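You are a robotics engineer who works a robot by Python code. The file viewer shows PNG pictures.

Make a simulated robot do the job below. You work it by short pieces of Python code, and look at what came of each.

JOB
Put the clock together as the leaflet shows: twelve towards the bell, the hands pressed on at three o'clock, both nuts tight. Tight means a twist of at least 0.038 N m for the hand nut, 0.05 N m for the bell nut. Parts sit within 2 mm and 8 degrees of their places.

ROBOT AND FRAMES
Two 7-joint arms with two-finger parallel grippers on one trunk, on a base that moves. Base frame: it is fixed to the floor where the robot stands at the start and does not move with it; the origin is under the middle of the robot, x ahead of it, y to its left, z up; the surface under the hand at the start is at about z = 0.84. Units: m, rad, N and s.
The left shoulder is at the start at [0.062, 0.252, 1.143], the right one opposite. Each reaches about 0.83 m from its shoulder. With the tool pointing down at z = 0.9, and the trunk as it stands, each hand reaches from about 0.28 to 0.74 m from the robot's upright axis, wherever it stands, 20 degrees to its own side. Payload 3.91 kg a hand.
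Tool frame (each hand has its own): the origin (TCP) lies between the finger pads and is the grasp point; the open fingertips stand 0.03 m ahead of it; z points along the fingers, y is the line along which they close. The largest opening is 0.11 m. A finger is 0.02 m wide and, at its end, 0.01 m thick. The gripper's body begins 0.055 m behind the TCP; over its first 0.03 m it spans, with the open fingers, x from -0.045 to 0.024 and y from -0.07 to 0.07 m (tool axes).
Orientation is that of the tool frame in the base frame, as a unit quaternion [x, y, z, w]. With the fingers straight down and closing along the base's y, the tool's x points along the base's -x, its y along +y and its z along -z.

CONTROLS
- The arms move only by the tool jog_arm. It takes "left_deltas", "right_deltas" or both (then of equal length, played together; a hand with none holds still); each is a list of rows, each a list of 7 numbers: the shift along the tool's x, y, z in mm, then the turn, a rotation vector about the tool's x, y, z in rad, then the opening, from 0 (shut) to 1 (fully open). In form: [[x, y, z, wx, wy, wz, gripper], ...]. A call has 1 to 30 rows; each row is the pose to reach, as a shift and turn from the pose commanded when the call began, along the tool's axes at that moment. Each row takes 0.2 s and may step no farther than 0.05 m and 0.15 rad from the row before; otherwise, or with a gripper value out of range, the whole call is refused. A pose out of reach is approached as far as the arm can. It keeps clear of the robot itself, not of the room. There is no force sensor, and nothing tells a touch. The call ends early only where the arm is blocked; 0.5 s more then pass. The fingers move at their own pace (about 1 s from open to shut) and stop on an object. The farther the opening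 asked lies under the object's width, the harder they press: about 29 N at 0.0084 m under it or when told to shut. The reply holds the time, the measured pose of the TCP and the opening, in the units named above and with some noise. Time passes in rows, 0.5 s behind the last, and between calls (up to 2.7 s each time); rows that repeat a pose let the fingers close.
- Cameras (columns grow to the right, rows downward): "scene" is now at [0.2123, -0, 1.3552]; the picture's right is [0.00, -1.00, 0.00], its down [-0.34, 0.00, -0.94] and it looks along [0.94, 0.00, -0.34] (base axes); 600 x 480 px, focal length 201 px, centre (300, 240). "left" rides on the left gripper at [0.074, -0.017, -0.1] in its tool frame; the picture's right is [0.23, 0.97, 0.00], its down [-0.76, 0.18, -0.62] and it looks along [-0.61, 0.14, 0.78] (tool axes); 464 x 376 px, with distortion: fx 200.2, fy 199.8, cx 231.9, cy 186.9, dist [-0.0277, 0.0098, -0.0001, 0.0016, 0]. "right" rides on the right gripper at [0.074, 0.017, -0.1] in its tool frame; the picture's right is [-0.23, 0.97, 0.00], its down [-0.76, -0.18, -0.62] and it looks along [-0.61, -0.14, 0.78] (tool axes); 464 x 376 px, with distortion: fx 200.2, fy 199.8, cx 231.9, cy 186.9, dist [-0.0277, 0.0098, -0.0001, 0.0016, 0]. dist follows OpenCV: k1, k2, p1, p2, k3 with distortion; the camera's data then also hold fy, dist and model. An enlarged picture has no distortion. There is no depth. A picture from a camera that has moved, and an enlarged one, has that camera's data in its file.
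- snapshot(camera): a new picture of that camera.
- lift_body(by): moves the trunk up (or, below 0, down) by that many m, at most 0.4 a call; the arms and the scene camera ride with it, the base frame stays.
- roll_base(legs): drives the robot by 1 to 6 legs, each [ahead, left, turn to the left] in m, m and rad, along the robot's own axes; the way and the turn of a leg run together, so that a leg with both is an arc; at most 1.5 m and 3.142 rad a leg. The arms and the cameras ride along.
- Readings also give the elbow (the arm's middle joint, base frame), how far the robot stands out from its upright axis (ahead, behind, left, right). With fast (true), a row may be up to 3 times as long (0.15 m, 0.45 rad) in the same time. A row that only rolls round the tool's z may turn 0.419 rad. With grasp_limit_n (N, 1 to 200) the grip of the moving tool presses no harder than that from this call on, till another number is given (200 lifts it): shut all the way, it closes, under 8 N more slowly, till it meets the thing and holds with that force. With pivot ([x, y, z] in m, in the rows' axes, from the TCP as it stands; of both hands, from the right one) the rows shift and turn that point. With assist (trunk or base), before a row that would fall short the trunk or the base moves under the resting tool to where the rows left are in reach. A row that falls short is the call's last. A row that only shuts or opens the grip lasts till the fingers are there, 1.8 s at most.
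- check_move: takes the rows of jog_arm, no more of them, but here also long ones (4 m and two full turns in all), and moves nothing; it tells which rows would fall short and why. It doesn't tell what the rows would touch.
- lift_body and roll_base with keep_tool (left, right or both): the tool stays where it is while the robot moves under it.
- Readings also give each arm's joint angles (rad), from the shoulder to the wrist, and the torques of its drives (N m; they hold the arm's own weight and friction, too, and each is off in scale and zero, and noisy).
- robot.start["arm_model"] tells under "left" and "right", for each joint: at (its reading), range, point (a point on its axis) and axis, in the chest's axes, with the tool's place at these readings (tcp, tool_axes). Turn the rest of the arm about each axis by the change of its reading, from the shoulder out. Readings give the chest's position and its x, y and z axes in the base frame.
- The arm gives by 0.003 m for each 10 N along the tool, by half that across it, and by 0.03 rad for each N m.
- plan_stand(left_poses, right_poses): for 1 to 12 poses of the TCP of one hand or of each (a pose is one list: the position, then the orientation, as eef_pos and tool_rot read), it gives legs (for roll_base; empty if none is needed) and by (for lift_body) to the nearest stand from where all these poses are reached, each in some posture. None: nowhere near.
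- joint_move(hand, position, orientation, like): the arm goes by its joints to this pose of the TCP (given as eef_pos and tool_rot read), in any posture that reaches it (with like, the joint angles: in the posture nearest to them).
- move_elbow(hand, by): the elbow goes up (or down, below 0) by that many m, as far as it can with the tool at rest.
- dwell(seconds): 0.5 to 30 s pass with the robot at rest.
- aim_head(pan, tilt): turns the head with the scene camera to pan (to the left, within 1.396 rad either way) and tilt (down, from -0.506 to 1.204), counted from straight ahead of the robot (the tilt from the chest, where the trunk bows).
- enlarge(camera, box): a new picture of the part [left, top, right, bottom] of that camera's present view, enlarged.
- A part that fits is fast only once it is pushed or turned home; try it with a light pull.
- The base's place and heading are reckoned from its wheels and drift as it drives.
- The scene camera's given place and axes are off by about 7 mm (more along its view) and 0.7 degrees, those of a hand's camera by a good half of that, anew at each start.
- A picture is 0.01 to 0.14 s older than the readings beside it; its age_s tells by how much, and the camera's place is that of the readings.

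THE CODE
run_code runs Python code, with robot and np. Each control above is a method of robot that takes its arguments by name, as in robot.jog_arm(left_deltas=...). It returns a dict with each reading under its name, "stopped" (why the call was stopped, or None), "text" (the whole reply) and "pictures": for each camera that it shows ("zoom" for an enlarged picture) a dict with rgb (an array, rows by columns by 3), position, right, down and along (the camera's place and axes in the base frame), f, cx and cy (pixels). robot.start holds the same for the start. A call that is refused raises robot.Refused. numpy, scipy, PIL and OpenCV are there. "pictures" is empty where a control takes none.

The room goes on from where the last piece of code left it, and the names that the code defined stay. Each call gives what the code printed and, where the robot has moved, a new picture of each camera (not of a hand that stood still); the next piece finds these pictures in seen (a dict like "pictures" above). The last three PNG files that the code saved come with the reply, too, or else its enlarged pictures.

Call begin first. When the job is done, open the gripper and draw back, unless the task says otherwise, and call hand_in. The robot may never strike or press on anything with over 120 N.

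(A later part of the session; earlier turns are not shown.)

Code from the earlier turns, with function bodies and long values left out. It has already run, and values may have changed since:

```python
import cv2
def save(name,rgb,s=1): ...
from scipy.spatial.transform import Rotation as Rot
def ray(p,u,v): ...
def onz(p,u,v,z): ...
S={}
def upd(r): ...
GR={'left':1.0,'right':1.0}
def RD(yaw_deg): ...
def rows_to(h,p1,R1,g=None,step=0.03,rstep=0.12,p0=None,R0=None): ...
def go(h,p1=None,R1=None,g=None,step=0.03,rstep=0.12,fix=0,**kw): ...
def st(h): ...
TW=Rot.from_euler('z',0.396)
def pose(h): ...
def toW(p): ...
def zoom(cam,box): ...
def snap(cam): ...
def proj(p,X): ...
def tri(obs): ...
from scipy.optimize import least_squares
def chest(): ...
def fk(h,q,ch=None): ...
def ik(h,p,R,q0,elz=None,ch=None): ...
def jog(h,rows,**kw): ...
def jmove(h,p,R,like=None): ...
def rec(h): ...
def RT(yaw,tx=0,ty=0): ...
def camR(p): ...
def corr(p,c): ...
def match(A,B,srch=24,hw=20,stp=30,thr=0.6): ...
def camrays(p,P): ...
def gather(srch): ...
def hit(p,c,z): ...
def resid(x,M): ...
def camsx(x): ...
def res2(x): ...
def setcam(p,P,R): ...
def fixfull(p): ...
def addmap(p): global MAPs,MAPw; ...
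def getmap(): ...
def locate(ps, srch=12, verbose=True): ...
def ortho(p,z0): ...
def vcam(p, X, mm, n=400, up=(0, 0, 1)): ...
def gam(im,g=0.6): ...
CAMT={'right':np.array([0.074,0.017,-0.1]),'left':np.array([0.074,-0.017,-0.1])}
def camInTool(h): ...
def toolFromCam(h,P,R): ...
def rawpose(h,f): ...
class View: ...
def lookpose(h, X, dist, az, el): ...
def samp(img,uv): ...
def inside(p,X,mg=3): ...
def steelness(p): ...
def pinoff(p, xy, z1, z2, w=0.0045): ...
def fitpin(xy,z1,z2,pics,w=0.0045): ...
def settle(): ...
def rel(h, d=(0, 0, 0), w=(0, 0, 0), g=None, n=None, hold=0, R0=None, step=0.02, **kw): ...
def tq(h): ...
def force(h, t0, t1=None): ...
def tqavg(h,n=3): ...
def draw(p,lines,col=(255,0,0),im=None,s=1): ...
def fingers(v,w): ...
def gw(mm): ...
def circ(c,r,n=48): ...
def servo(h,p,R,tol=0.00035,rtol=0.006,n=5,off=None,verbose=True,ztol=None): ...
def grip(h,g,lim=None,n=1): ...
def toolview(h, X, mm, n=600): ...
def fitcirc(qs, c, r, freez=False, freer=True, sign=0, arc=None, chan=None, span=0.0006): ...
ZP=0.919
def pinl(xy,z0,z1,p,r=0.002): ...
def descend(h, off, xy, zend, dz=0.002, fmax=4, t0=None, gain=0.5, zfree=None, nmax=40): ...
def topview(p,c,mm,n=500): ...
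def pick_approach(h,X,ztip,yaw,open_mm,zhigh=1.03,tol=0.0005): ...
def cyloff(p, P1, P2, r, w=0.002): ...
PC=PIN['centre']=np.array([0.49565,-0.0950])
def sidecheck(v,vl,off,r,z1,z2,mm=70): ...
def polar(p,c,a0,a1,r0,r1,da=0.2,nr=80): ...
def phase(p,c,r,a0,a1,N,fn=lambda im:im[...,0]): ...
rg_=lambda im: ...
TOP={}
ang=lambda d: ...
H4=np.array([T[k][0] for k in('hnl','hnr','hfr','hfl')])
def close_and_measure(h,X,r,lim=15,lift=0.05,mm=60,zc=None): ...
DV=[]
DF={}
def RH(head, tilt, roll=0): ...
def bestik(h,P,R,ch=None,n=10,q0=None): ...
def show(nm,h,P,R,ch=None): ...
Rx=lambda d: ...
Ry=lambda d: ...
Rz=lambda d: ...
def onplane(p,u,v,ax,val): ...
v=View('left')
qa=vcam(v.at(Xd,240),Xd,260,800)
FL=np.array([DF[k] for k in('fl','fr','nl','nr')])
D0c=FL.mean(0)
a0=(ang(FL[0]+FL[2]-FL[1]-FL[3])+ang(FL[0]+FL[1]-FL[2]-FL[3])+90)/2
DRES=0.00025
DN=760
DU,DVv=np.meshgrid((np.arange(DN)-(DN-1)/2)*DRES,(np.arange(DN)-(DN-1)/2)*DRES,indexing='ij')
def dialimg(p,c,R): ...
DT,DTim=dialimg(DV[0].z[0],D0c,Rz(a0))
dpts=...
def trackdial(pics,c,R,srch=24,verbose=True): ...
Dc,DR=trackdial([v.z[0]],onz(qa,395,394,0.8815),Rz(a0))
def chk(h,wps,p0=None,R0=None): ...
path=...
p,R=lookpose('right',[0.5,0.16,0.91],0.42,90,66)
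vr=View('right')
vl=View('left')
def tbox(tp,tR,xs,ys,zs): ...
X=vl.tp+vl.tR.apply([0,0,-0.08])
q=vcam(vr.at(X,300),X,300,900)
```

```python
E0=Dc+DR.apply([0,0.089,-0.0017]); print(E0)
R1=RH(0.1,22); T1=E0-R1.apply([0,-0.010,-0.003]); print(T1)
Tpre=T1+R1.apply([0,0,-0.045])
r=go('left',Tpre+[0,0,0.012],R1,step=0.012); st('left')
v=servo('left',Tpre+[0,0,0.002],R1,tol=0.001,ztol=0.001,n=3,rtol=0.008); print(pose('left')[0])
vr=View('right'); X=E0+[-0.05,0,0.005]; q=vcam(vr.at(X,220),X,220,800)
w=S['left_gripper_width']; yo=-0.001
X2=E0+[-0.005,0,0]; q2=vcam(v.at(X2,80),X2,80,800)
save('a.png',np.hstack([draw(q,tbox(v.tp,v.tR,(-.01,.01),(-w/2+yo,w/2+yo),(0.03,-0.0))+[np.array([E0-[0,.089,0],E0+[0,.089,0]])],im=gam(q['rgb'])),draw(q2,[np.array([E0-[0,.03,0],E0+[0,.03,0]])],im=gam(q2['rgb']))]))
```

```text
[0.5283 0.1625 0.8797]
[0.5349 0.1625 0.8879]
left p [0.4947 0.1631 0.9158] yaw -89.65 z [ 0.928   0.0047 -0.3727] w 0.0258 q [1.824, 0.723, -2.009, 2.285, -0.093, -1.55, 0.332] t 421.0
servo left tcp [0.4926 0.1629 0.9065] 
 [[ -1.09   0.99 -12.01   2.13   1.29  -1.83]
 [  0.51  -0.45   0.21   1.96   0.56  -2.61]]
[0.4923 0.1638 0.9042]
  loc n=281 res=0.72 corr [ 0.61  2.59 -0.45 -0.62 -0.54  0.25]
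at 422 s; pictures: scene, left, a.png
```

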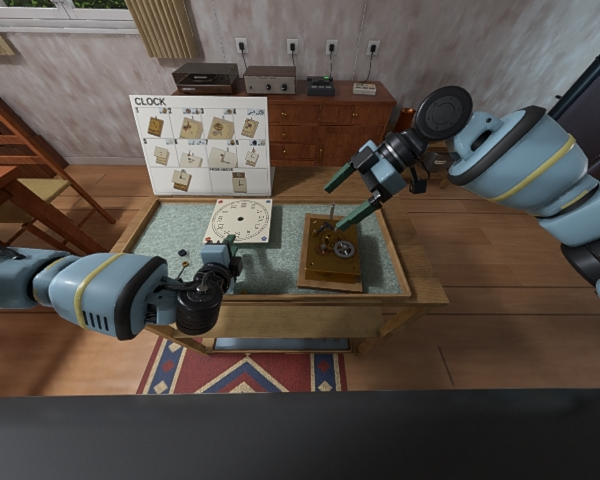

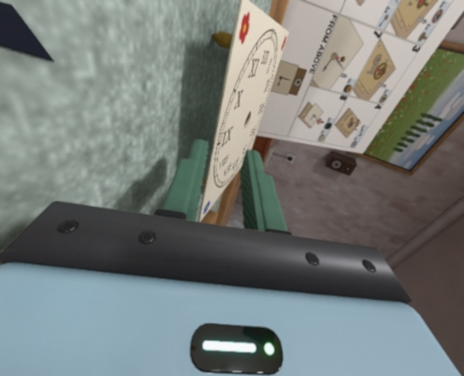

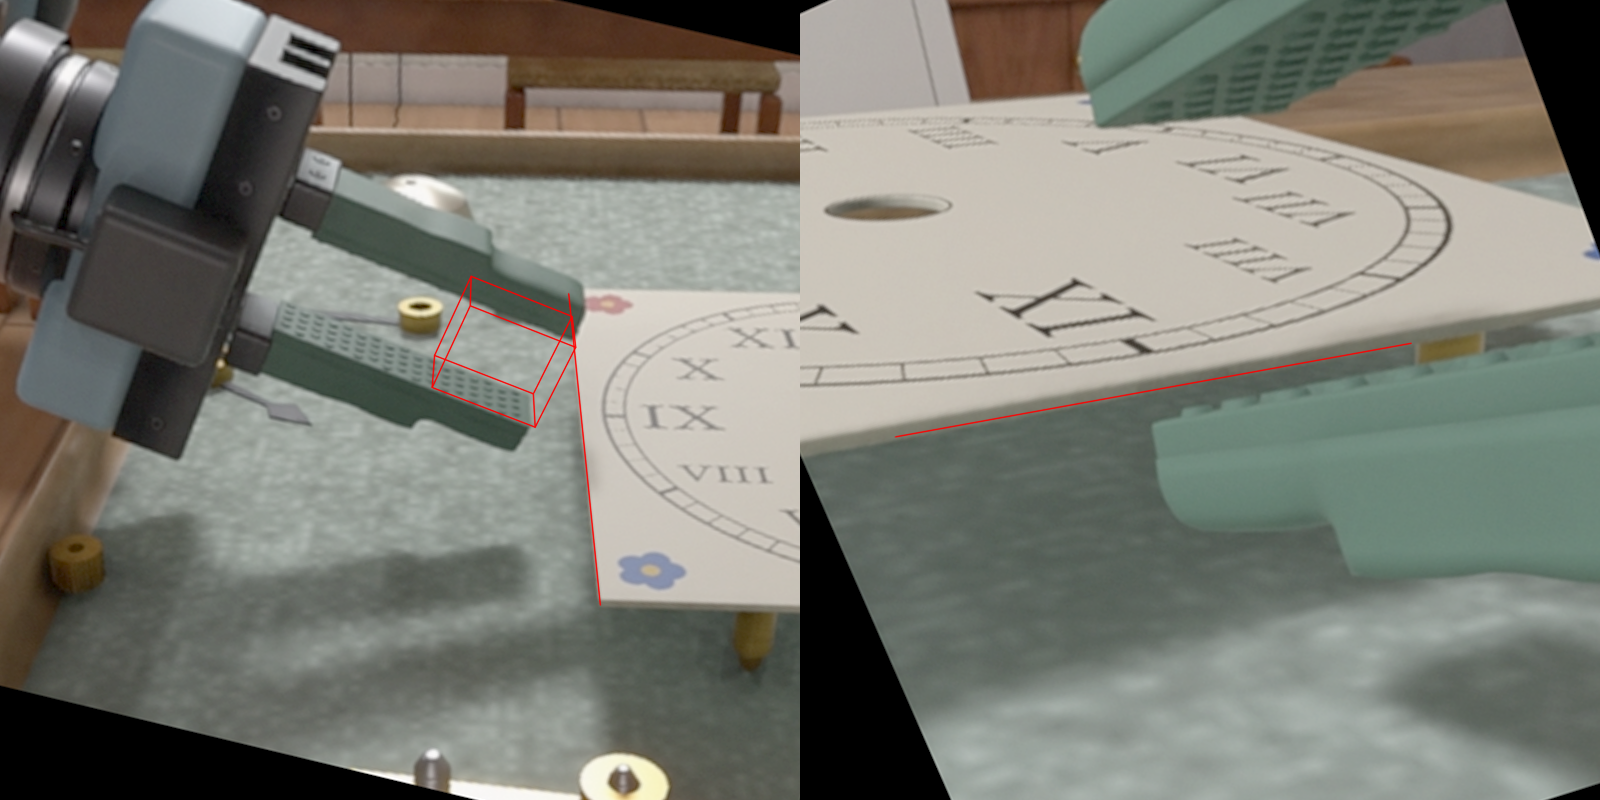

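```python
t0=tqavg('left')
rel('left',[0,0,-0.0012]); rel('left',R1.apply([0,0,0.022]),step=0.006,hold=1); v=View('left'); print(v.tp,force('left',t0))
rel('left',T1+[0,0,0.0007]-v.tp,step=0.005,hold=1); v=View('left'); print(v.tp,T1,force('left',t0))
vr=View('right'); X=E0+[-0.02,0,0.005]; z=vr.at(X,260); q=vcam(z,X,260,800)
zd_=vr.at(Dc,230); Dc2,DR2=trackdial([zd_],Dc,DR)
X2=E0+[0.01,0,0]; q2=vcam(v.at(X2,80),X2,80,800)
save('a.png',np.hstack([gam(q['rgb']),gam(q2['rgb'])]))
```

```text
loc n=136 res=0.77 corr [ 0.19 -1.58  2.25 -0.77  0.52 -0.26]
[0.5126 0.1617 0.8975] [-0.9801  0.2272  0.2504]
  loc n=102 res=1.16 corr [ 1.18 -0.5   2.43 -4.54  0.68 -2.35]
[0.5352 0.1631 0.8891] [0.5349 0.1625 0.8879] [-0.425   0.1878 -0.3153]
  loc n=190 res=0.79 corr [ 0.36  2.6  -0.39 -0.63 -1.04  0.41]
dial n=21 res=0.009 c [0.6173 0.1629 0.8814] XII 90.13 normal [0.0005 0.0003 1.    ]
at 426 s; pictures: scene, left, a.png
```

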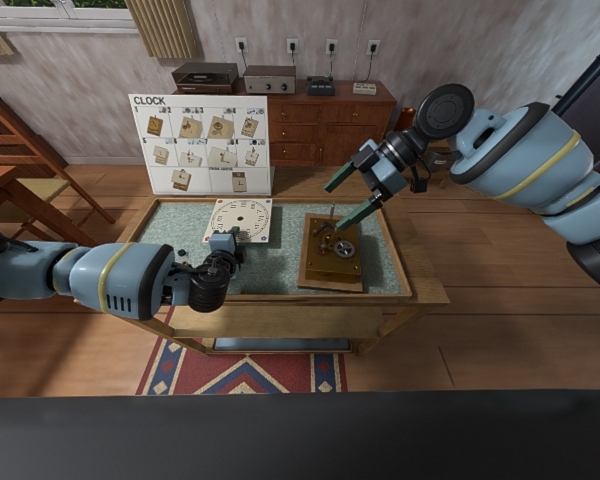

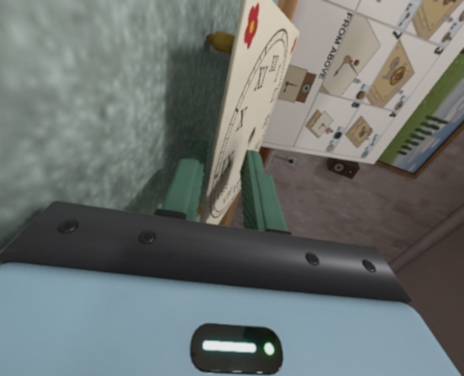

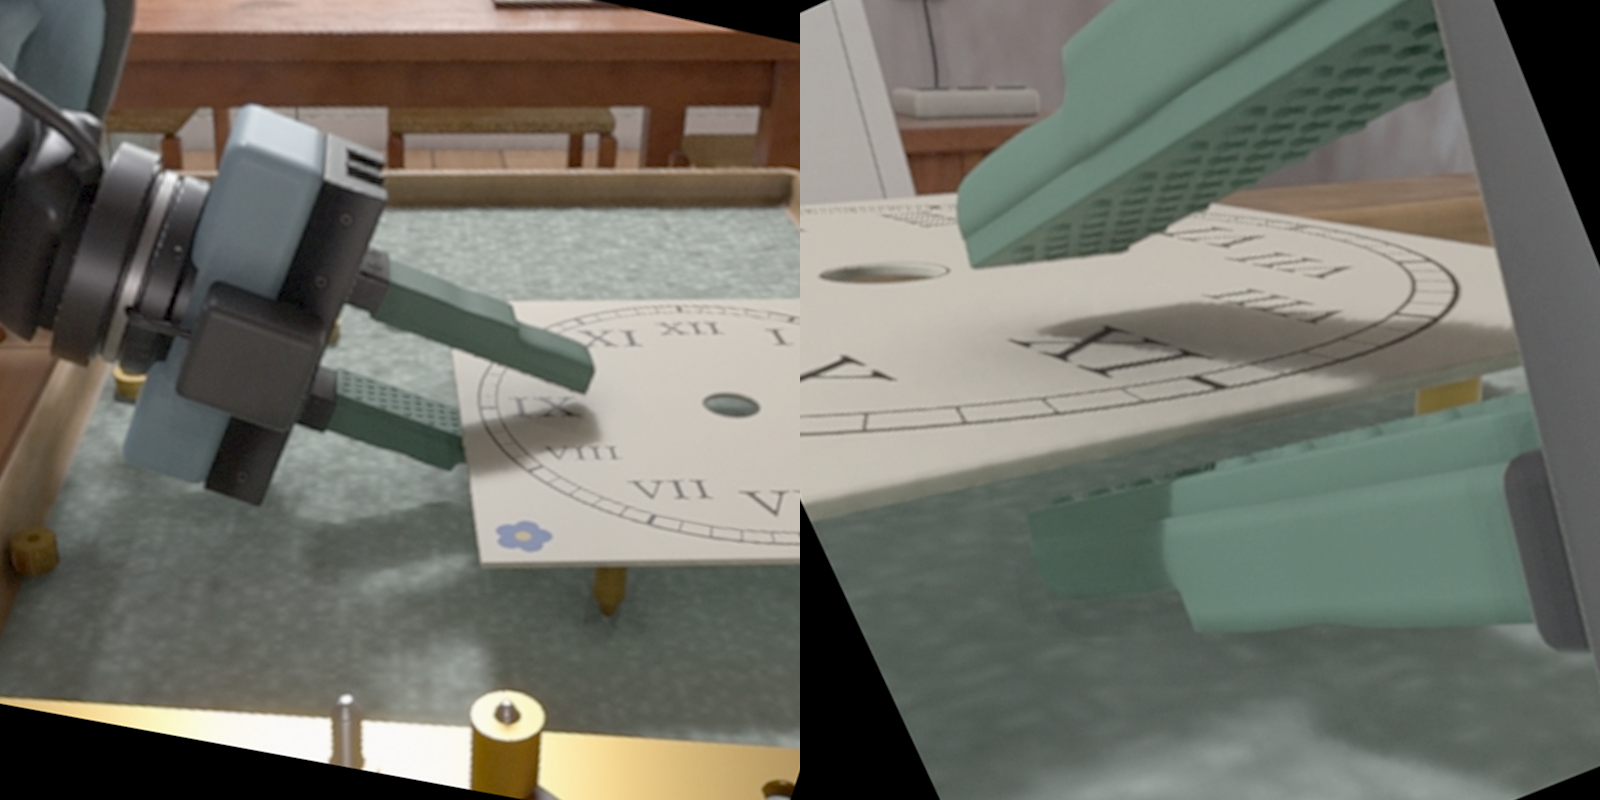

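```python
piv=np.array([Dc[0]+0.0494,Dc[1],0.848]); Em=E0+[0,0,0.0009]; phi=13
Ef=piv+Ry(phi).apply(Em-piv); R2=RH(0.1,phi); T2=Ef-R2.apply([0,-0.001,-0.003]); print(T2)
d=T2-v.tp; w=(R2*v.tR.inv()).as_rotvec()
rel('left',[0,0,0.003],n=2)
rel('left',d-[0,0,0.003],w,n=10,hold=1,R0=v.tR)
for mm in (21,16,11,6): jog('left',[[0,0,0,0,0,0,gw(mm)]]*2)
print(S['left_gripper_width'])
v=View('left'); print(v.tp); vr=View('right')
cg=piv+Ry(11).apply(Dc-piv); zd_=vr.at(cg,230); Dc2,DR2=trackdial([zd_],cg,Ry(11)*DR,srch=40)
q=vcam(vr.at(cg-[0.04,0,0],260),cg-[0.04,0,0],260,800); q2=vcam(v.at(Ef,80),Ef,80,800)
save('a.png',np.hstack([gam(q['rgb']),gam(q2['rgb'])]))
```

```text
[0.5424 0.1625 0.9112]
0.006
  loc n=335 res=1.00 corr [ 0.61 -1.31  2.21 -2.32  0.55 -1.87]
[0.5424 0.1626 0.9103]
  loc n=213 res=0.68 corr [ 0.57  2.41 -0.64  0.14 -0.77  0.49]
dial n=22 res=0.012 c [0.6271 0.163  0.891 ] XII 90.14 normal [0.2018 0.0003 0.9794]
at 432 s; pictures: scene, left, a.png
```

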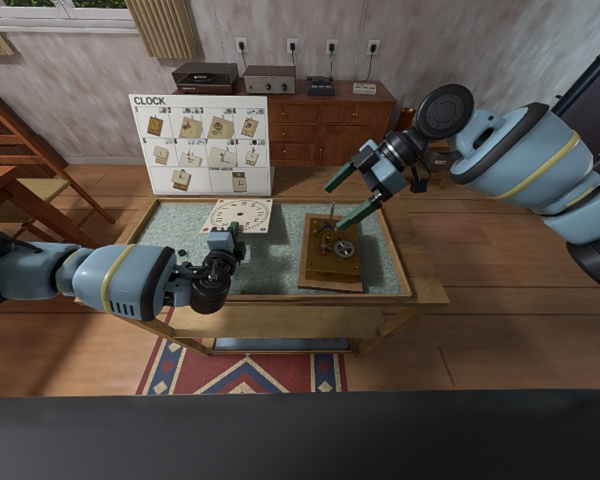

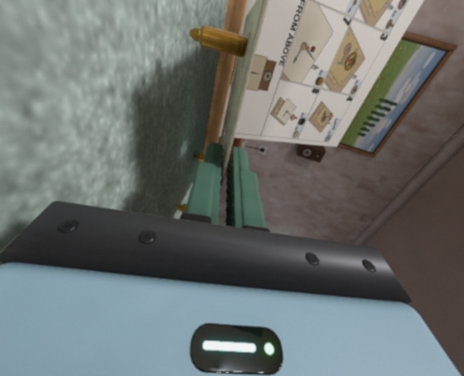

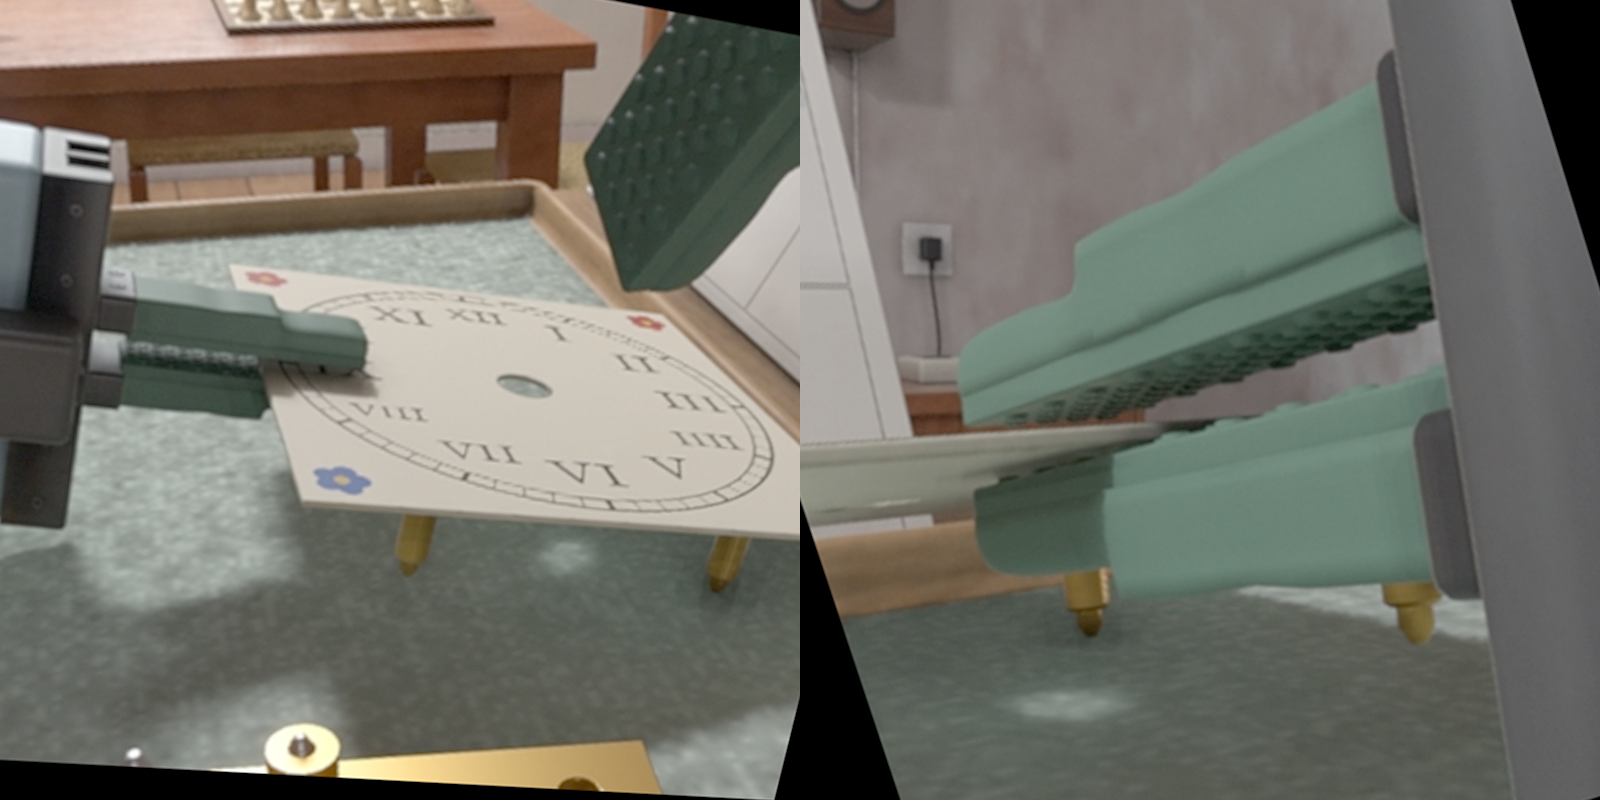

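```python
grip('left',0,200,n=3)
def dial_in_tool(c,R,tp,tR): return tR.inv().apply(c-tp),tR.inv()*R
v=View('left'); vr=View('right'); Dc2,DR2=trackdial([vr.at(Dc2,230)],Dc2,DR2)
dc,dR=dial_in_tool(Dc2,DR2,v.tp,v.tR); print(dc,dR.apply([0,0,1]))
rel('left',[-0.003,0,0.008],step=0.002); rel('left',[-0.003,0,0.004],[0,np.radians(-13),0],n=10,hold=2)
for i in range(3):
    v=View('left',verbose=False); vr=View('right',verbose=False); cg=v.tp+v.tR.apply(dc)
    Dc2,DR2=trackdial([vr.at(cg,230)],cg,v.tR*dR,srch=40); dc,dR=dial_in_tool(Dc2,DR2,v.tp,v.tR); print(S['time_s'],'in tool',dc,dR.apply([0,0,1]),dR.apply([1,0,0]),S['left_gripper_width'])
    upd(robot.dwell(seconds=3))
q=vcam(vr.at(cg-[0.04,0,0],260),cg-[0.04,0,0],260,700); save('a.png',gam(q['rgb']))
```

```text
width 0.002
  loc n=125 res=0.70 corr [ 0.02 -2.18  3.13 -0.71  0.84  0.46]
  loc n=196 res=0.62 corr [ 0.48  2.51 -0.48 -0.36 -0.83  0.22]
dial n=22 res=0.019 c [0.6275 0.163  0.8916] XII 90.12 normal [0.2166 0.0007 0.9763]
[0.0002 0.0001 0.0871] [-0.0011  1.     -0.002 ]
dial n=17 res=0.008 c [0.6227 0.1629 0.9218] XII 90.17 normal [-0.0017 -0.0054  1.    ]
436.9 in tool [ 0.0002 -0.0003  0.087 ] [-0.0024  1.      0.0035] [ 1.      0.0024 -0.0008] 0.002
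dial n=17 res=0.010 c [0.6228 0.1629 0.9218] XII 90.15 normal [-0.0012 -0.0055  1.    ]
439.9 in tool [ 0.0001 -0.0002  0.0871] [-0.0023  1.      0.003 ] [ 1.      0.0023 -0.0007] 0.002
dial n=17 res=0.010 c [0.6228 0.1629 0.9218] XII 90.16 normal [-0.0014 -0.0056  1.    ]
442.9 in tool [ 0.0001 -0.0002  0.0871] [-0.0021  1.      0.0026] [ 1.      0.0021 -0.0009] 0.002
at 446 s; pictures: scene, left, a.png
```

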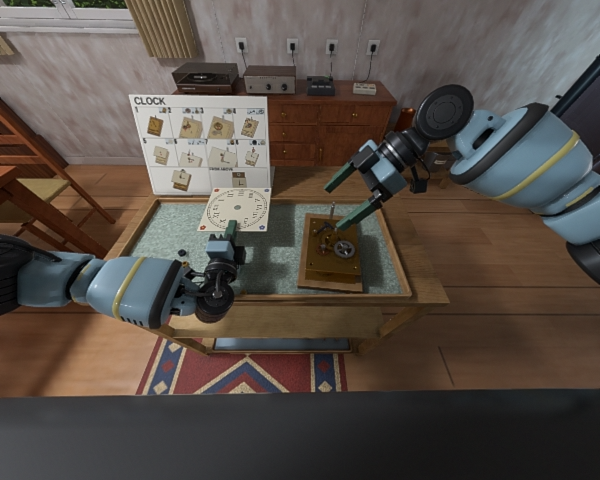

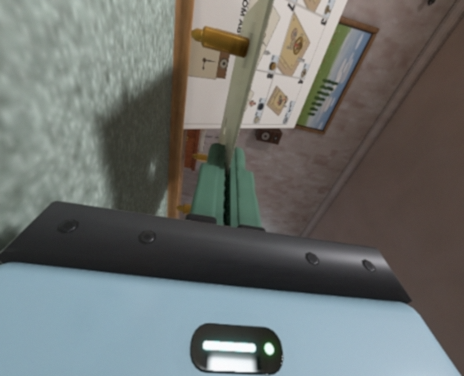

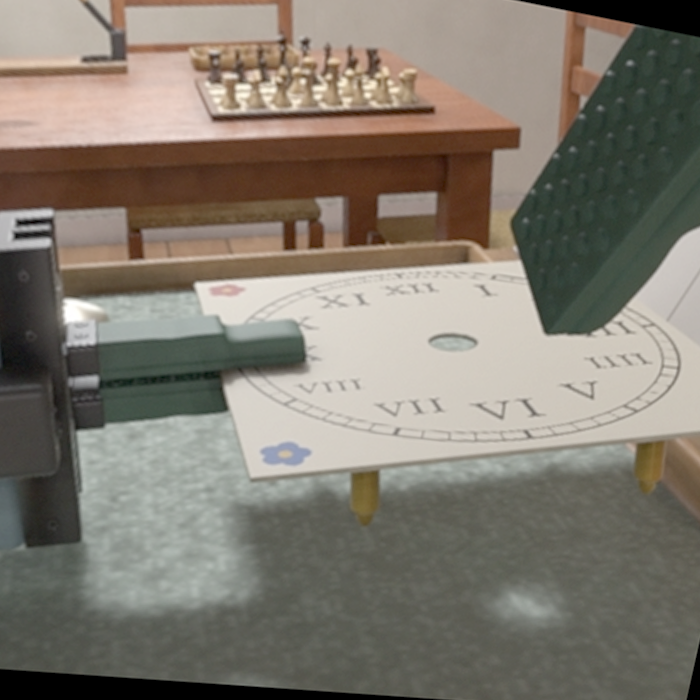

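```python
r=go('right',[0.5,-0.36,1.1],RD(90)*Rot.from_euler('y',0)); st('right')
r=go('left',[0.525,0.162,1.025],RH(0,0),step=0.015); st('left'); print(TW.apply(S['left_elbow']))
Rgoal=Rz(-6.9)*dR.inv(); Tgoal=np.r_[PC,0.9468]-Rgoal.apply(dc); print(Tgoal)
W=[([0.52,0.14,1.025],RH(-25,0)),([0.52,0.12,1.025],RH(-50,0)),([0.51,0.06,1.025],RH(-75,0)),([*Tgoal[:2],1.025],Rgoal),(Tgoal,Rgoal)]
chk('left',W)
```

```text
right p [ 0.4997 -0.3582  1.1025] yaw 89.69 z [-0.0039 -0.0022 -1.    ] w 0.1098 q [2.155, 1.016, -1.358, 1.674, 1.689, -1.902, -0.881] t 448.2
left p [0.5253 0.1619 1.0245] yaw -89.73 z [1.     0.0047 0.0055] w 0.002 q [1.92, 0.731, -1.972, 2.292, -0.347, -1.63, 0.298] t 450.3
[0.3215 0.451  1.1233]
[ 0.5061 -0.0085  0.9468]
every row is in reach
at 450 s; pictures: scene, right, left
```

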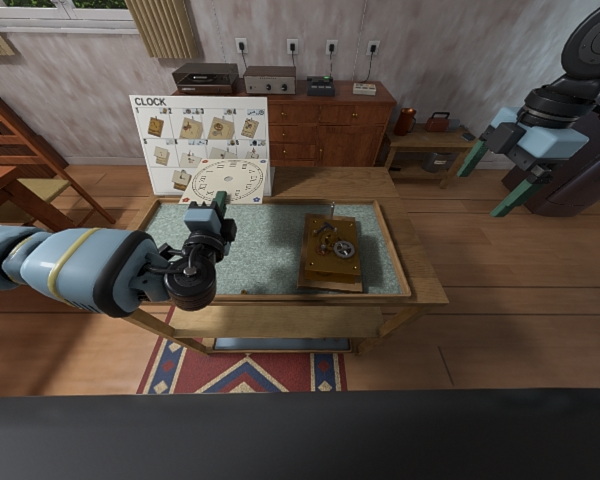

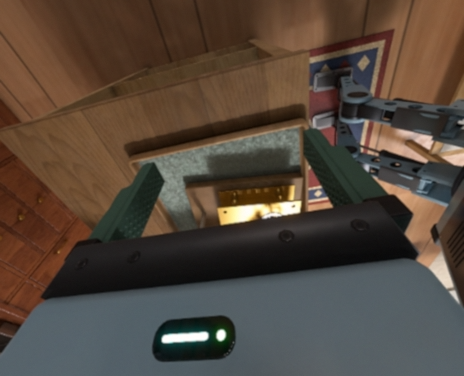

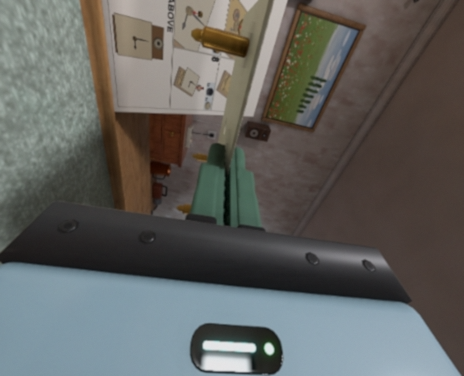

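```python
r=upd(robot.move_elbow(hand='left',by=0.07)); print(r['stopped']); st('left'); print(TW.apply(S['left_elbow']))
chk('left',W)
for p,R in W[:4]:
    r=go('left',p,R,step=0.012,rstep=0.06); st('left'); print(TW.apply(S['left_elbow']))
    if r['stopped']: break
p,R=lookpose('right',[*PC,0.96],0.40,83,62); print(p)
r=go('right',p,R); st('right'); settle()
```

```text
None
left p [0.5255 0.1618 1.0245] yaw -89.93 z [1.     0.0012 0.0008] w 0.002 q [2.217, 0.592, -2.29, 2.299, -0.206, -1.705, 0.569] t 451.5
[0.3465 0.4143 1.1924]
every row is in reach
left p [0.5194 0.1398 1.0259] yaw -115.11 z [ 0.9055 -0.4243  0.0002] w 0.002 q [2.105, 0.873, -2.178, 2.297, -0.564, -1.093, 0.49] t 453.5
[0.2924 0.4903 1.1623]
left p [0.5186 0.1208 1.0255] yaw -139.82 z [ 0.6451 -0.7641  0.003 ] w 0.002 q [2.012, 0.995, -2.028, 2.129, -1.107, -0.492, 0.916] t 455.6
[0.263  0.5152 1.1473]
left p [0.5112 0.0595 1.0248] yaw -165.01 z [ 0.2586 -0.966   0.0045] w 0.002 q [2.124, 0.787, -2.145, 1.888, -2.075, -0.536, 1.946] t 457.7
[0.3126 0.472  1.1704]
left p [ 0.5059 -0.0089  1.0246] yaw 172.93 z [-0.1232 -0.9924 -0.0024] w 0.002 q [2.197, 0.456, -2.278, 1.578, -2.339, -0.892, 2.316] t 459.6
[0.3657 0.3788 1.1952]
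[ 0.4737 -0.3253  1.1113]
right p [ 0.4746 -0.3273  1.1101] yaw 86.55 z [-0.031   0.607  -0.7941] w 0.1098 q [1.95, 1.19, -1.196, 1.674, 2.171, -1.585, -0.948] t 461.2
at 462 s; pictures: scene, right, left
```

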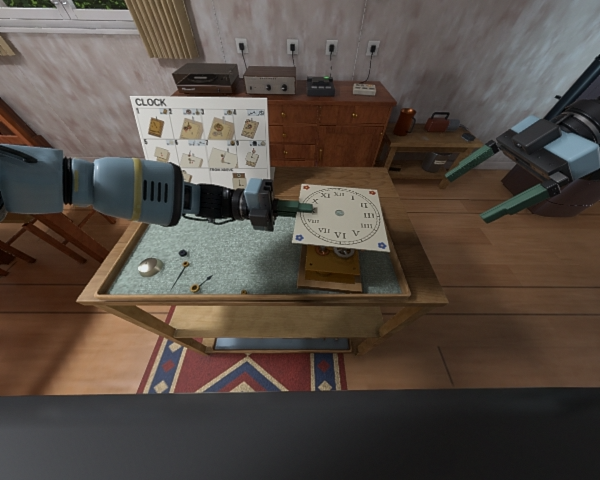

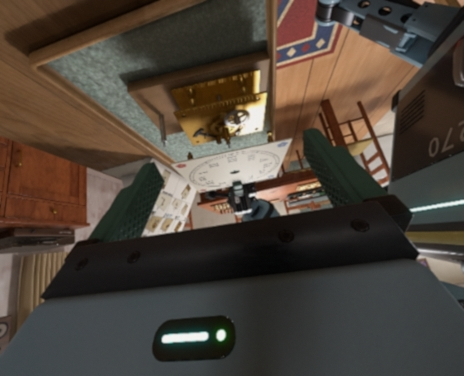

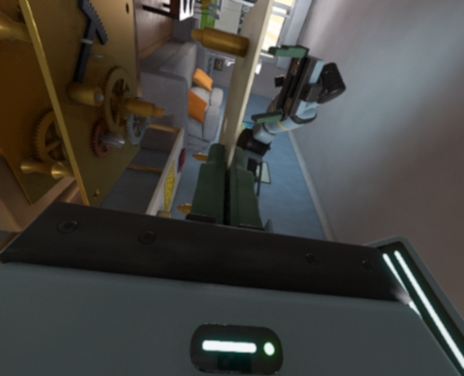

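```python
p,R=lookpose('right',[*PC,0.95],0.36,50,35); print(p); r=go('right',p,R); st('right'); settle()
def dial_now(c,R,srch=40,verbose=True):
    vr=View('right',verbose=verbose); z=vr.at(c,215); c,R=trackdial([z],c,R,srch=srch,verbose=verbose); return c,R,vr,z
tp,tR=pose('left'); Dc2,DR2,vr,z=dial_now(tp+tR.apply(dc),tR*dR)
FEET=np.array([[a*0.0675,b*0.04935,-0.0335] for a,b in((-1,1),(-1,-1),(1,-1),(1,1))])
HOLES=np.r_[PC,ZP]+Rz(-6.9).apply(FEET*[1,1,0]); print((HOLES-H4)*1000)
def dial_move(c,R,ct,gain=1,rot=True,step=0.008):
    tp,tR=pose('left'); w=(Rz(-6.9)*R.inv()).as_rotvec()*gain*rot
    d=(np.array(ct)-c)*[gain,gain,1]-(Rot.from_rotvec(w).apply(c-tp)-(c-tp))
    rel('left',d,w,hold=1,step=step); return c+(np.array(ct)-c)*[gain,gain,1],Rot.from_rotvec(w)*R
def feeterr(c,R):
    e=(c+R.apply(FEET)-HOLES)*1000; print('   feet',' '.join(str(x.round(1)) for x in e)); return e
for zt_ in(1.0,0.985,0.97,0.958):
    cg,Rg=dial_move(Dc2,DR2,[*PC,zt_]); Dc2,DR2,vr,z=dial_now(cg,Rg); feeterr(Dc2,DR2)
save('a.png',vcam(z,Dc2,240,800)['rgb']); st('left')
```

```text
[ 0.4269 -0.1867  1.1571]
right p [ 0.4262 -0.186   1.1572] yaw 52.89 z [ 0.0339  0.1959 -0.98  ] w 0.1098 q [2.283, 0.84, -1.335, 1.958, 1.972, -1.705, 0.279] t 463.5
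  loc n=109 res=0.43 corr [ 1.15  4.09 -1.49 -1.01  1.55 -1.78]
dial n=20 res=0.004 c [ 0.495  -0.0951  1.0255] XII -7.05 normal [ 0.003  -0.0044  1.    ]
[[ 0.1513 -0.2393  0.0811]
 [-0.0521 -0.23   -0.227 ]
 [ 0.1425  0.0612 -0.2946]
 [-0.0125 -0.3617  0.088 ]]
  loc n=169 res=0.42 corr [ 0.7   3.32 -2.45  0.47 -0.15 -1.3 ]
dial n=23 res=0.006 c [ 0.4947 -0.0951  0.9995] XII -7.05 normal [ 0.0019 -0.0053  1.    ]
   feet [-0.8  0.2 47.4] [-1.1  0.3 46.9] [-1.1 -0.1 46.6] [-0.9 -0.1 47.1]
  loc n=215 res=0.39 corr [ 0.71  3.66 -2.29  0.04  0.1  -1.75]
dial n=23 res=0.008 c [ 0.4963 -0.0952  0.9855] XII -6.60 normal [0.0004 0.0044 1.    ]
   feet [ 0.3 -0.7 32.8] [ 0.8 -0.8 33.2] [ 0.9 -0.1 33.2] [ 0.4 -0.  32.8]
  loc n=255 res=0.38 corr [ 0.79  3.55 -2.21 -0.03  0.25 -1.79]
dial n=23 res=0.006 c [ 0.4951 -0.0951  0.9707] XII -7.07 normal [-0.      0.0051  1.    ]
   feet [-0.4 -0.  17.9] [-0.6 -0.  18.4] [-0.7 -0.4 18.5] [-0.4 -0.4 18. ]
  loc n=307 res=0.36 corr [ 0.64  3.67 -2.18 -0.11  0.13 -1.86]
dial n=23 res=0.006 c [ 0.4967 -0.0947  0.9583] XII -7.04 normal [-0.0004 -0.0024  1.    ]
   feet [1.2 0.5 5.9] [0.9 0.5 5.7] [0.9 0.2 5.7] [1.1 0.2 5.9]
left p [ 0.5089 -0.0079  0.9561] yaw 173.02 z [-0.1214 -0.9926 -0.0021] w 0.002 q [2.032, 0.408, -2.286, 1.449, -2.365, -0.949, 2.238] t 467.5
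at 467 s; pictures: scene, right, left, a.png
```

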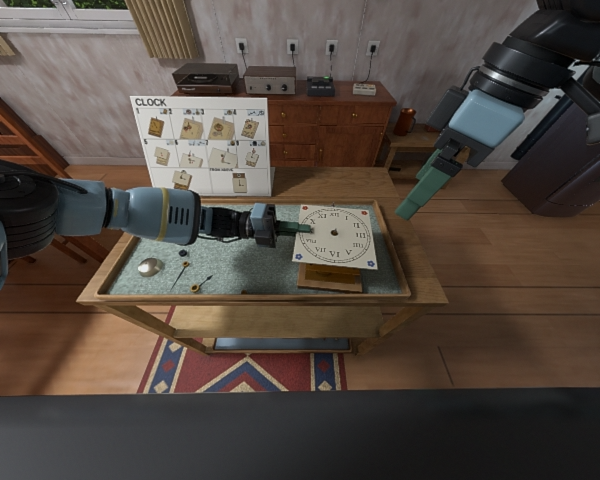

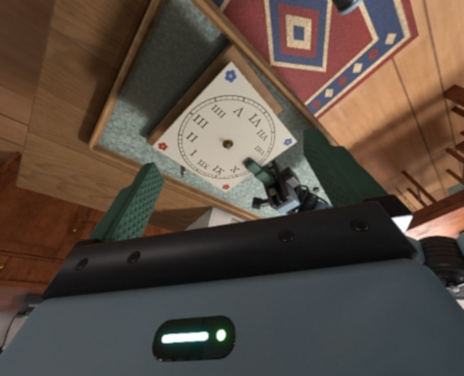

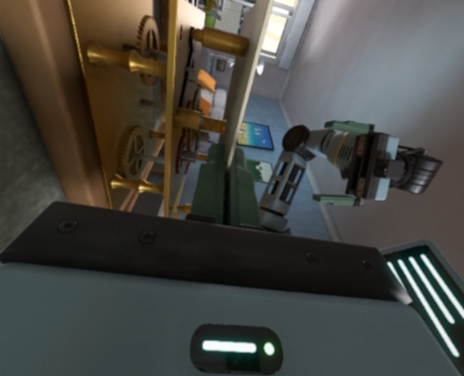

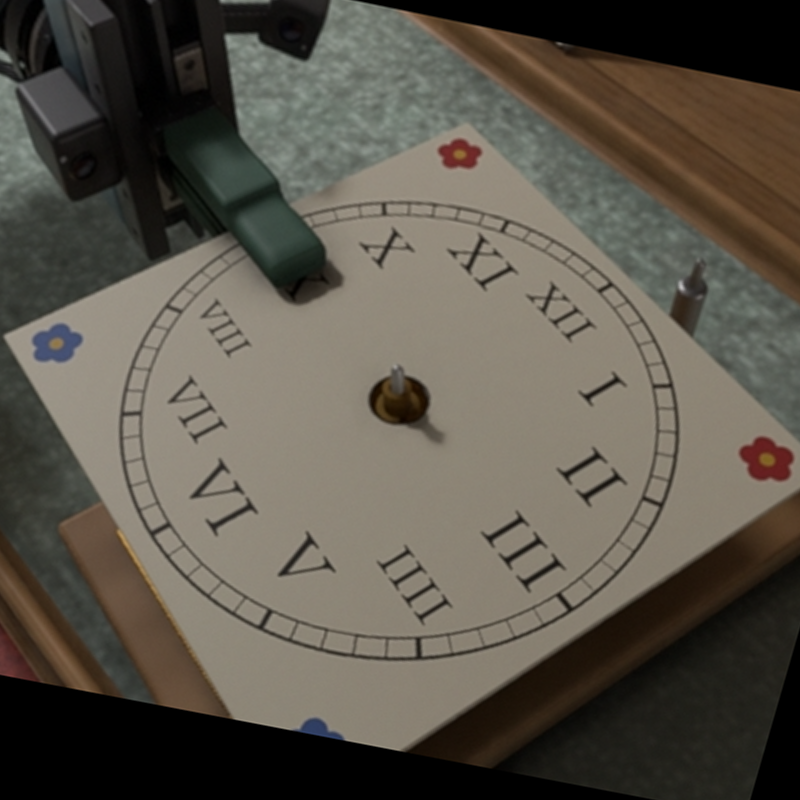

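```python
q=vcam(vr.at([*PC,0.965],50),[*PC,0.965],50,500); im0=draw(q,pinl(PC,0.965,0.9754,q)+[circ([*PC,0.9653],0.004),circ([*PC,0.9754],0.0007)],im=gam(q['rgb']))
t0=tqavg('left')
for i in range(12):
    cg,Rg=dial_move(Dc2,DR2,[*PC,Dc2[2]-0.0017],gain=0.5 if Dc2[2]>0.9505 else 0.0,rot=False); Dc2,DR2,vr,z=dial_now(cg,Rg,srch=20,verbose=False)
    F=force('left',t0); print('z %.4f'%Dc2[2],F.round(1),end=''); e=feeterr(Dc2,DR2)
    if F[2]>3 or e[:,2].max()<-5.9: break
X=np.array([0.0675,-0.02,0.04]); q1=toolview('left',[0.0675,-0.025,0.038],50,500); q2=toolview('left',[0.0675,-0.025,0.136],70,500)
save('a.png',np.hstack([im0,gam(np.rot90(q1['rgb'],-1)),gam(np.rot90(q2['rgb'],-1))]))
```

```text
z 0.9564 [ 0.3  0.5 -0. ]   feet [0.2 0.5 4. ] [-0.   0.5  3.7] [-0.1  0.3  3.8] [0.2 0.2 4.1]
z 0.9546 [0.2 0.2 0.1]   feet [-0.3  0.4  2.2] [-0.6  0.5  1.9] [-0.7  0.1  2.1] [-0.4  0.   2.4]
z 0.9529 [0.5 0.9 0.2]   feet [-0.3  0.5  0.5] [-0.5  0.5  0.2] [-0.6  0.2  0.3] [-0.3  0.2  0.5]
z 0.9517 [0.7 0.4 0.2]   feet [-0.1  0.5 -0.6] [-0.3  0.5 -1. ] [-0.4  0.1 -0.9] [-0.1  0.1 -0.6]
z 0.9493 [ 0.3 -0.2  0.1]   feet [ 0.1  0.2 -3.1] [-0.1  0.2 -3.3] [-0.1 -0.1 -3.3] [ 0.1 -0.1 -3.1]
z 0.9481 [0.  0.1 0.3]   feet [ 0.5  0.1 -4.3] [ 0.2  0.2 -4.6] [ 0.2 -0.2 -4.6] [ 0.5 -0.2 -4.3]
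z 0.9469 [-0.6  1.5  2.1]   feet [ 0.5  0.1 -5.5] [ 0.3  0.1 -5.5] [ 0.2 -0.3 -5.6] [ 0.5 -0.3 -5.6]
z 0.9471 [-0.4  1.1  6.2]   feet [ 0.6  0.1 -5.5] [ 0.3  0.1 -5.1] [ 0.2 -0.3 -5.2] [ 0.5 -0.3 -5.6]
Traceback (most recent call last):
  File "code77", line 8, in <module>
    X=np.array([0.0675,-0.02,0.04]); q1=toolview('left',[0.0675,-0.025,0.038],50,500); q2=toolview('left',[0.0675,-0.025,0.136],70,500)
                                        ~~~~~~~~^^^^^^^^^^^^^^^^^^^^^^^^^^^^^^^^^^^^^
  File "code31", line 9, in toolview
    z=setcam(zoom(h,[u-hw,v-hh,u+hw,v+hh]),t,Rc)
             ~~~~^^^^^^^^^^^^^^^^^^^^^^^^^
  File "code7", line 10, in zoom
    return toW(robot.enlarge(camera=cam,box=[float(b) for b in box])['pictures']['zoom'])
               ~~~~~~~~~~~~~^^^^^^^^^^^^^^^^^^^^^^^^^^^^^^^^^^^^^^^^
Refused: -10.813660365512554 is not a number from 0 to 376
at 473 s; pictures: scene, left, 1261_zoom.png, 1264_zoom.png, 1265_zoom.png
```

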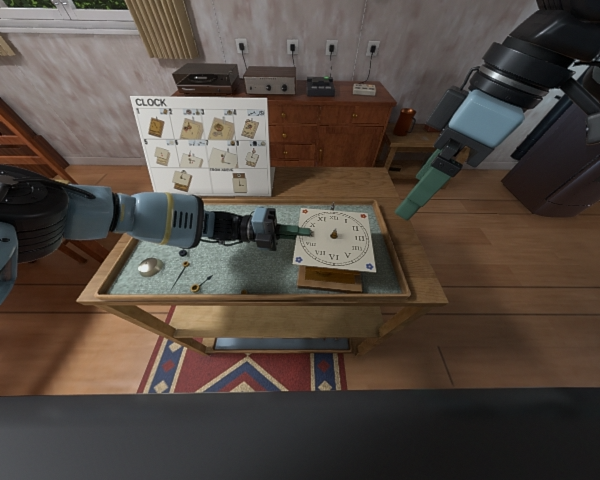

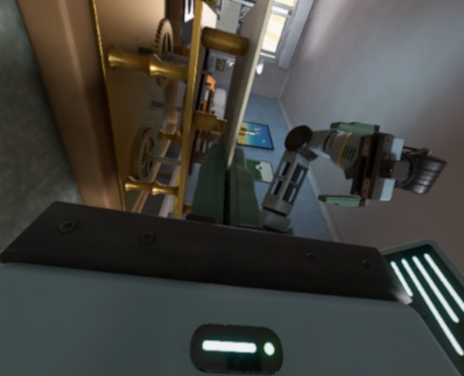

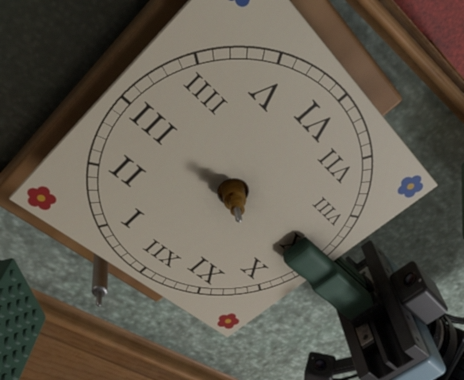

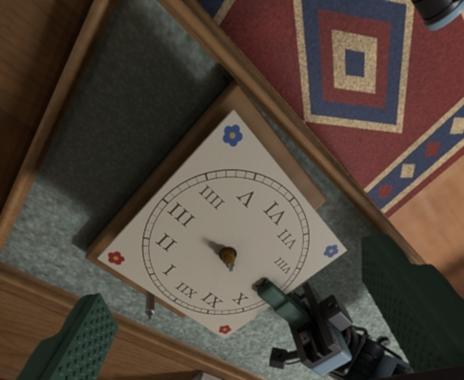

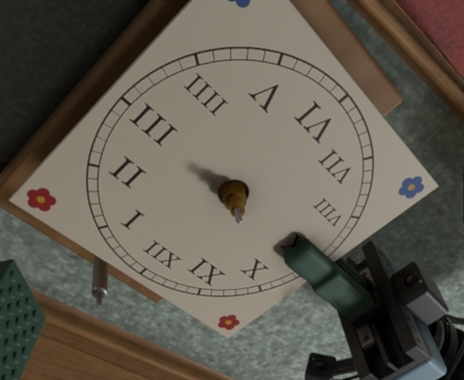

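```python
rel('left',[0,0,0.0022],hold=1); print(force('left',t0))
z1=zoom('left',[160,5,280,102]); z2=zoom('left',[160,85,260,166])
for mm in(6,10): jog('left',[[0,0,0,0,0,0,gw(mm)]]*2)
tR=pose('left')[1]; rel('left',tR.apply([0,0,-0.05]),step=0.008); 
Dc2,DR2,vr,z=dial_now(Dc2,DR2,srch=20); feeterr(Dc2,DR2)
save('a.png',np.hstack([gam(np.rot90(z1['rgb'],1)),gam(np.rot90(z2['rgb'],1))]),1.4)
```

```text
[ 0.442  -0.7986  1.8807]
  loc n=450 res=0.36 corr [ 0.73  3.48 -2.33  0.4  -0.08 -1.56]
dial n=23 res=0.005 c [ 0.4961 -0.0952  0.9468] XII -7.04 normal [ 0.0004 -0.0009  1.    ]
   feet [ 0.6  0.  -5.6] [ 0.3  0.1 -5.7] [ 0.3 -0.3 -5.7] [ 0.5 -0.3 -5.6]
at 477 s; pictures: scene, left, a.png
```

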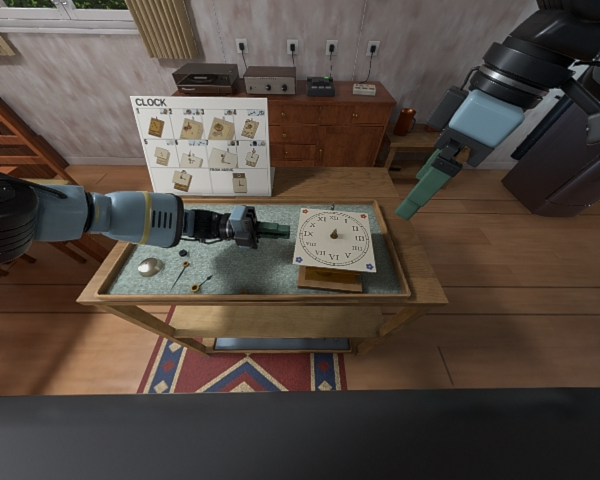

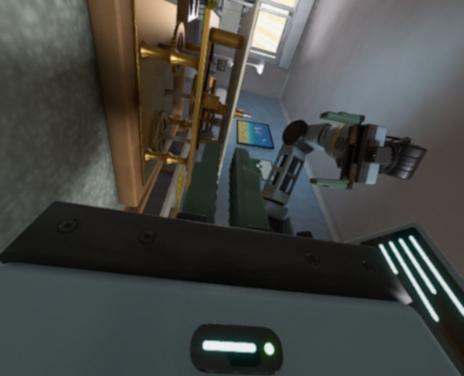

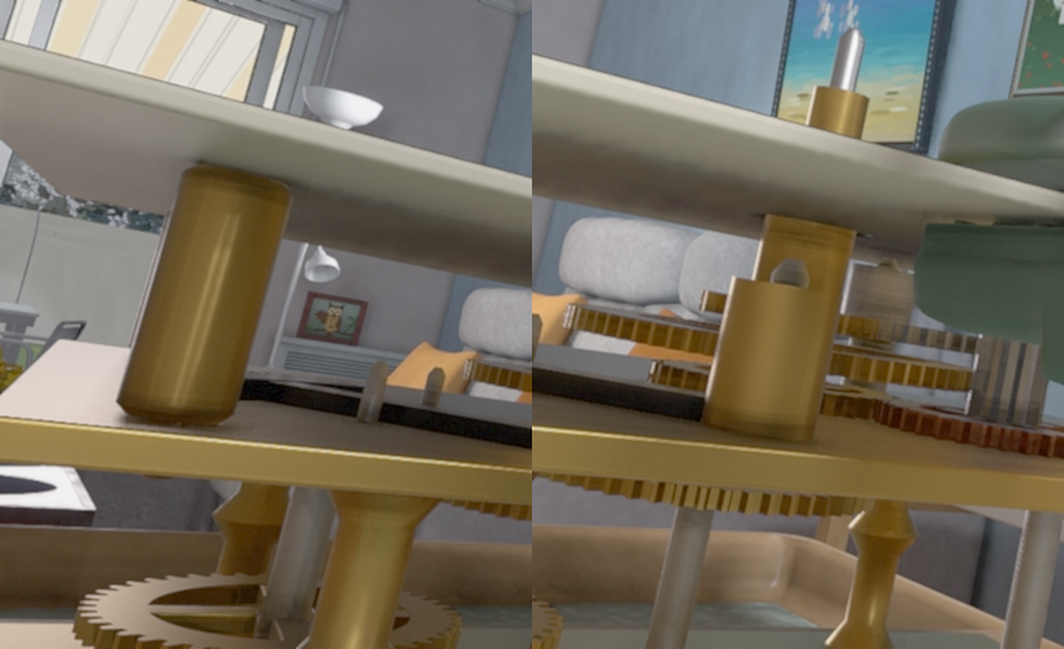

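```python
r=go('left',[0.515,0.08,1.04],RH(-97,0)); st('left')
for p,R in(([0.52,0.12,1.04],RH(-75,0)),([0.52,0.16,1.04],RH(-50,10)),([0.52,0.18,1.04],RH(-25,35)),([0.5,0.2,1.04],RH(0,70)),([0.48,0.22,1.02],RD(-40))):
    r=go('left',p,R,g=gw(32)); st('left')
    if r['stopped']: break
```

```text
left p [0.5137 0.0799 1.0398] yaw 173.18 z [-0.1187 -0.9929 -0.0014] w 0.0091 q [2.274, 0.614, -2.379, 1.581, -2.438, -1.047, 2.395] t 477.8
left p [0.5215 0.1189 1.0414] yaw -164.85 z [ 0.2614 -0.9652 -0.0025] w 0.0324 q [2.25, 0.902, -2.238, 1.866, -2.279, -0.621, 2.189] t 479.2
left p [0.5192 0.1609 1.0387] yaw -140.09 z [ 0.6325 -0.7558 -0.1694] w 0.0324 q [2.243, 1.101, -2.157, 2.159, -0.956, -0.258, 0.883] t 480.7
left p [0.5199 0.1802 1.039 ] yaw -115.27 z [ 0.7447 -0.3494 -0.5686] w 0.0324 q [2.8, 0.766, -2.555, 2.286, 0.44, -0.599, 0.215] t 482.4
left p [0.5023 0.1991 1.0415] yaw -89.85 z [ 0.3329  0.006  -0.9429] w 0.0324 q [2.773, 0.644, -2.32, 2.037, 1.686, -1.007, -0.339] t 484.3
left p [0.479  0.2204 1.0203] yaw -39.57 z [ 0.0034 -0.0045 -1.    ] w 0.0324 q [2.527, 0.752, -2.084, 1.892, 1.89, -1.325, 0.316] t 486.3
at 486 s; pictures: scene, left
```

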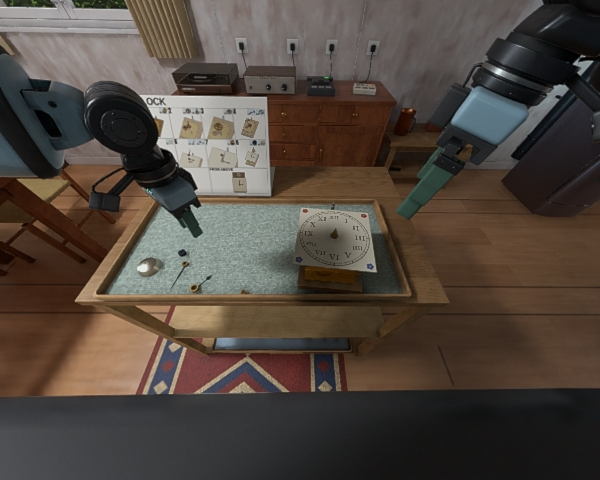

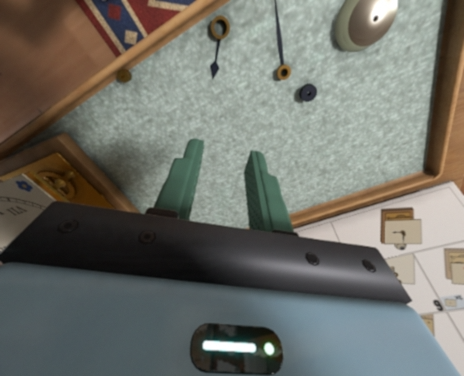

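```python
r=upd(robot.move_elbow(hand='left',by=-0.06)); settle()
v=View('left'); addmap(v.full); addmap(v.wide); MAP=getmap()
TOP['hourh']=np.array([0.40825,0.2474,0.8555])
v=pick_approach('left',TOP['hourh'],0.8497,-20,32,zhigh=0.96)
q=vcam(v.at(TOP['hourh'],70),TOP['hourh'],70,600)
save('a.png',draw(q,[circ(TOP['hourh'],0.00673),circ(TOP['hourh'],0.0097)],im=gam(q['rgb'])))
```

```text
loc n=708 res=0.28 corr [ 0.79 -1.54 -0.52  0.52  0.06  0.64]
left p [0.4088 0.247  0.9007] yaw -19.87 z [-0.006   0.0019 -1.    ] w 0.0324 q [2.054, 0.977, -1.873, 2.147, 1.461, -1.342, 0.833] t 490.1
servo left tcp [0.4089 0.2475 0.8936] 
 [[-2.39  0.88 -7.24  0.11 -3.6  -3.79]
 [ 0.51 -0.09 -1.06 -0.82 -4.76 -2.89]
 [ 0.52 -0.07  0.61 -0.75  4.02  5.21]
 [-0.66 -0.14 -0.12 -0.52  0.75  1.14]]
z 0.8585 e [0.04 0.18] F [-0.6 -0.1  1.4] w 0.0324
z 0.8517 e [0.15 0.08] F [-0.5  0.3  2.1] w 0.0324
z 0.8498 e [ 0.04 -0.01] F [-0.6 -0.1  1.2] w 0.0324
tcp [0.4083 0.2474 0.8798] rot err [ 0.5784 -0.3389 -1.1848]
at 494 s; pictures: scene, left, a.png
```

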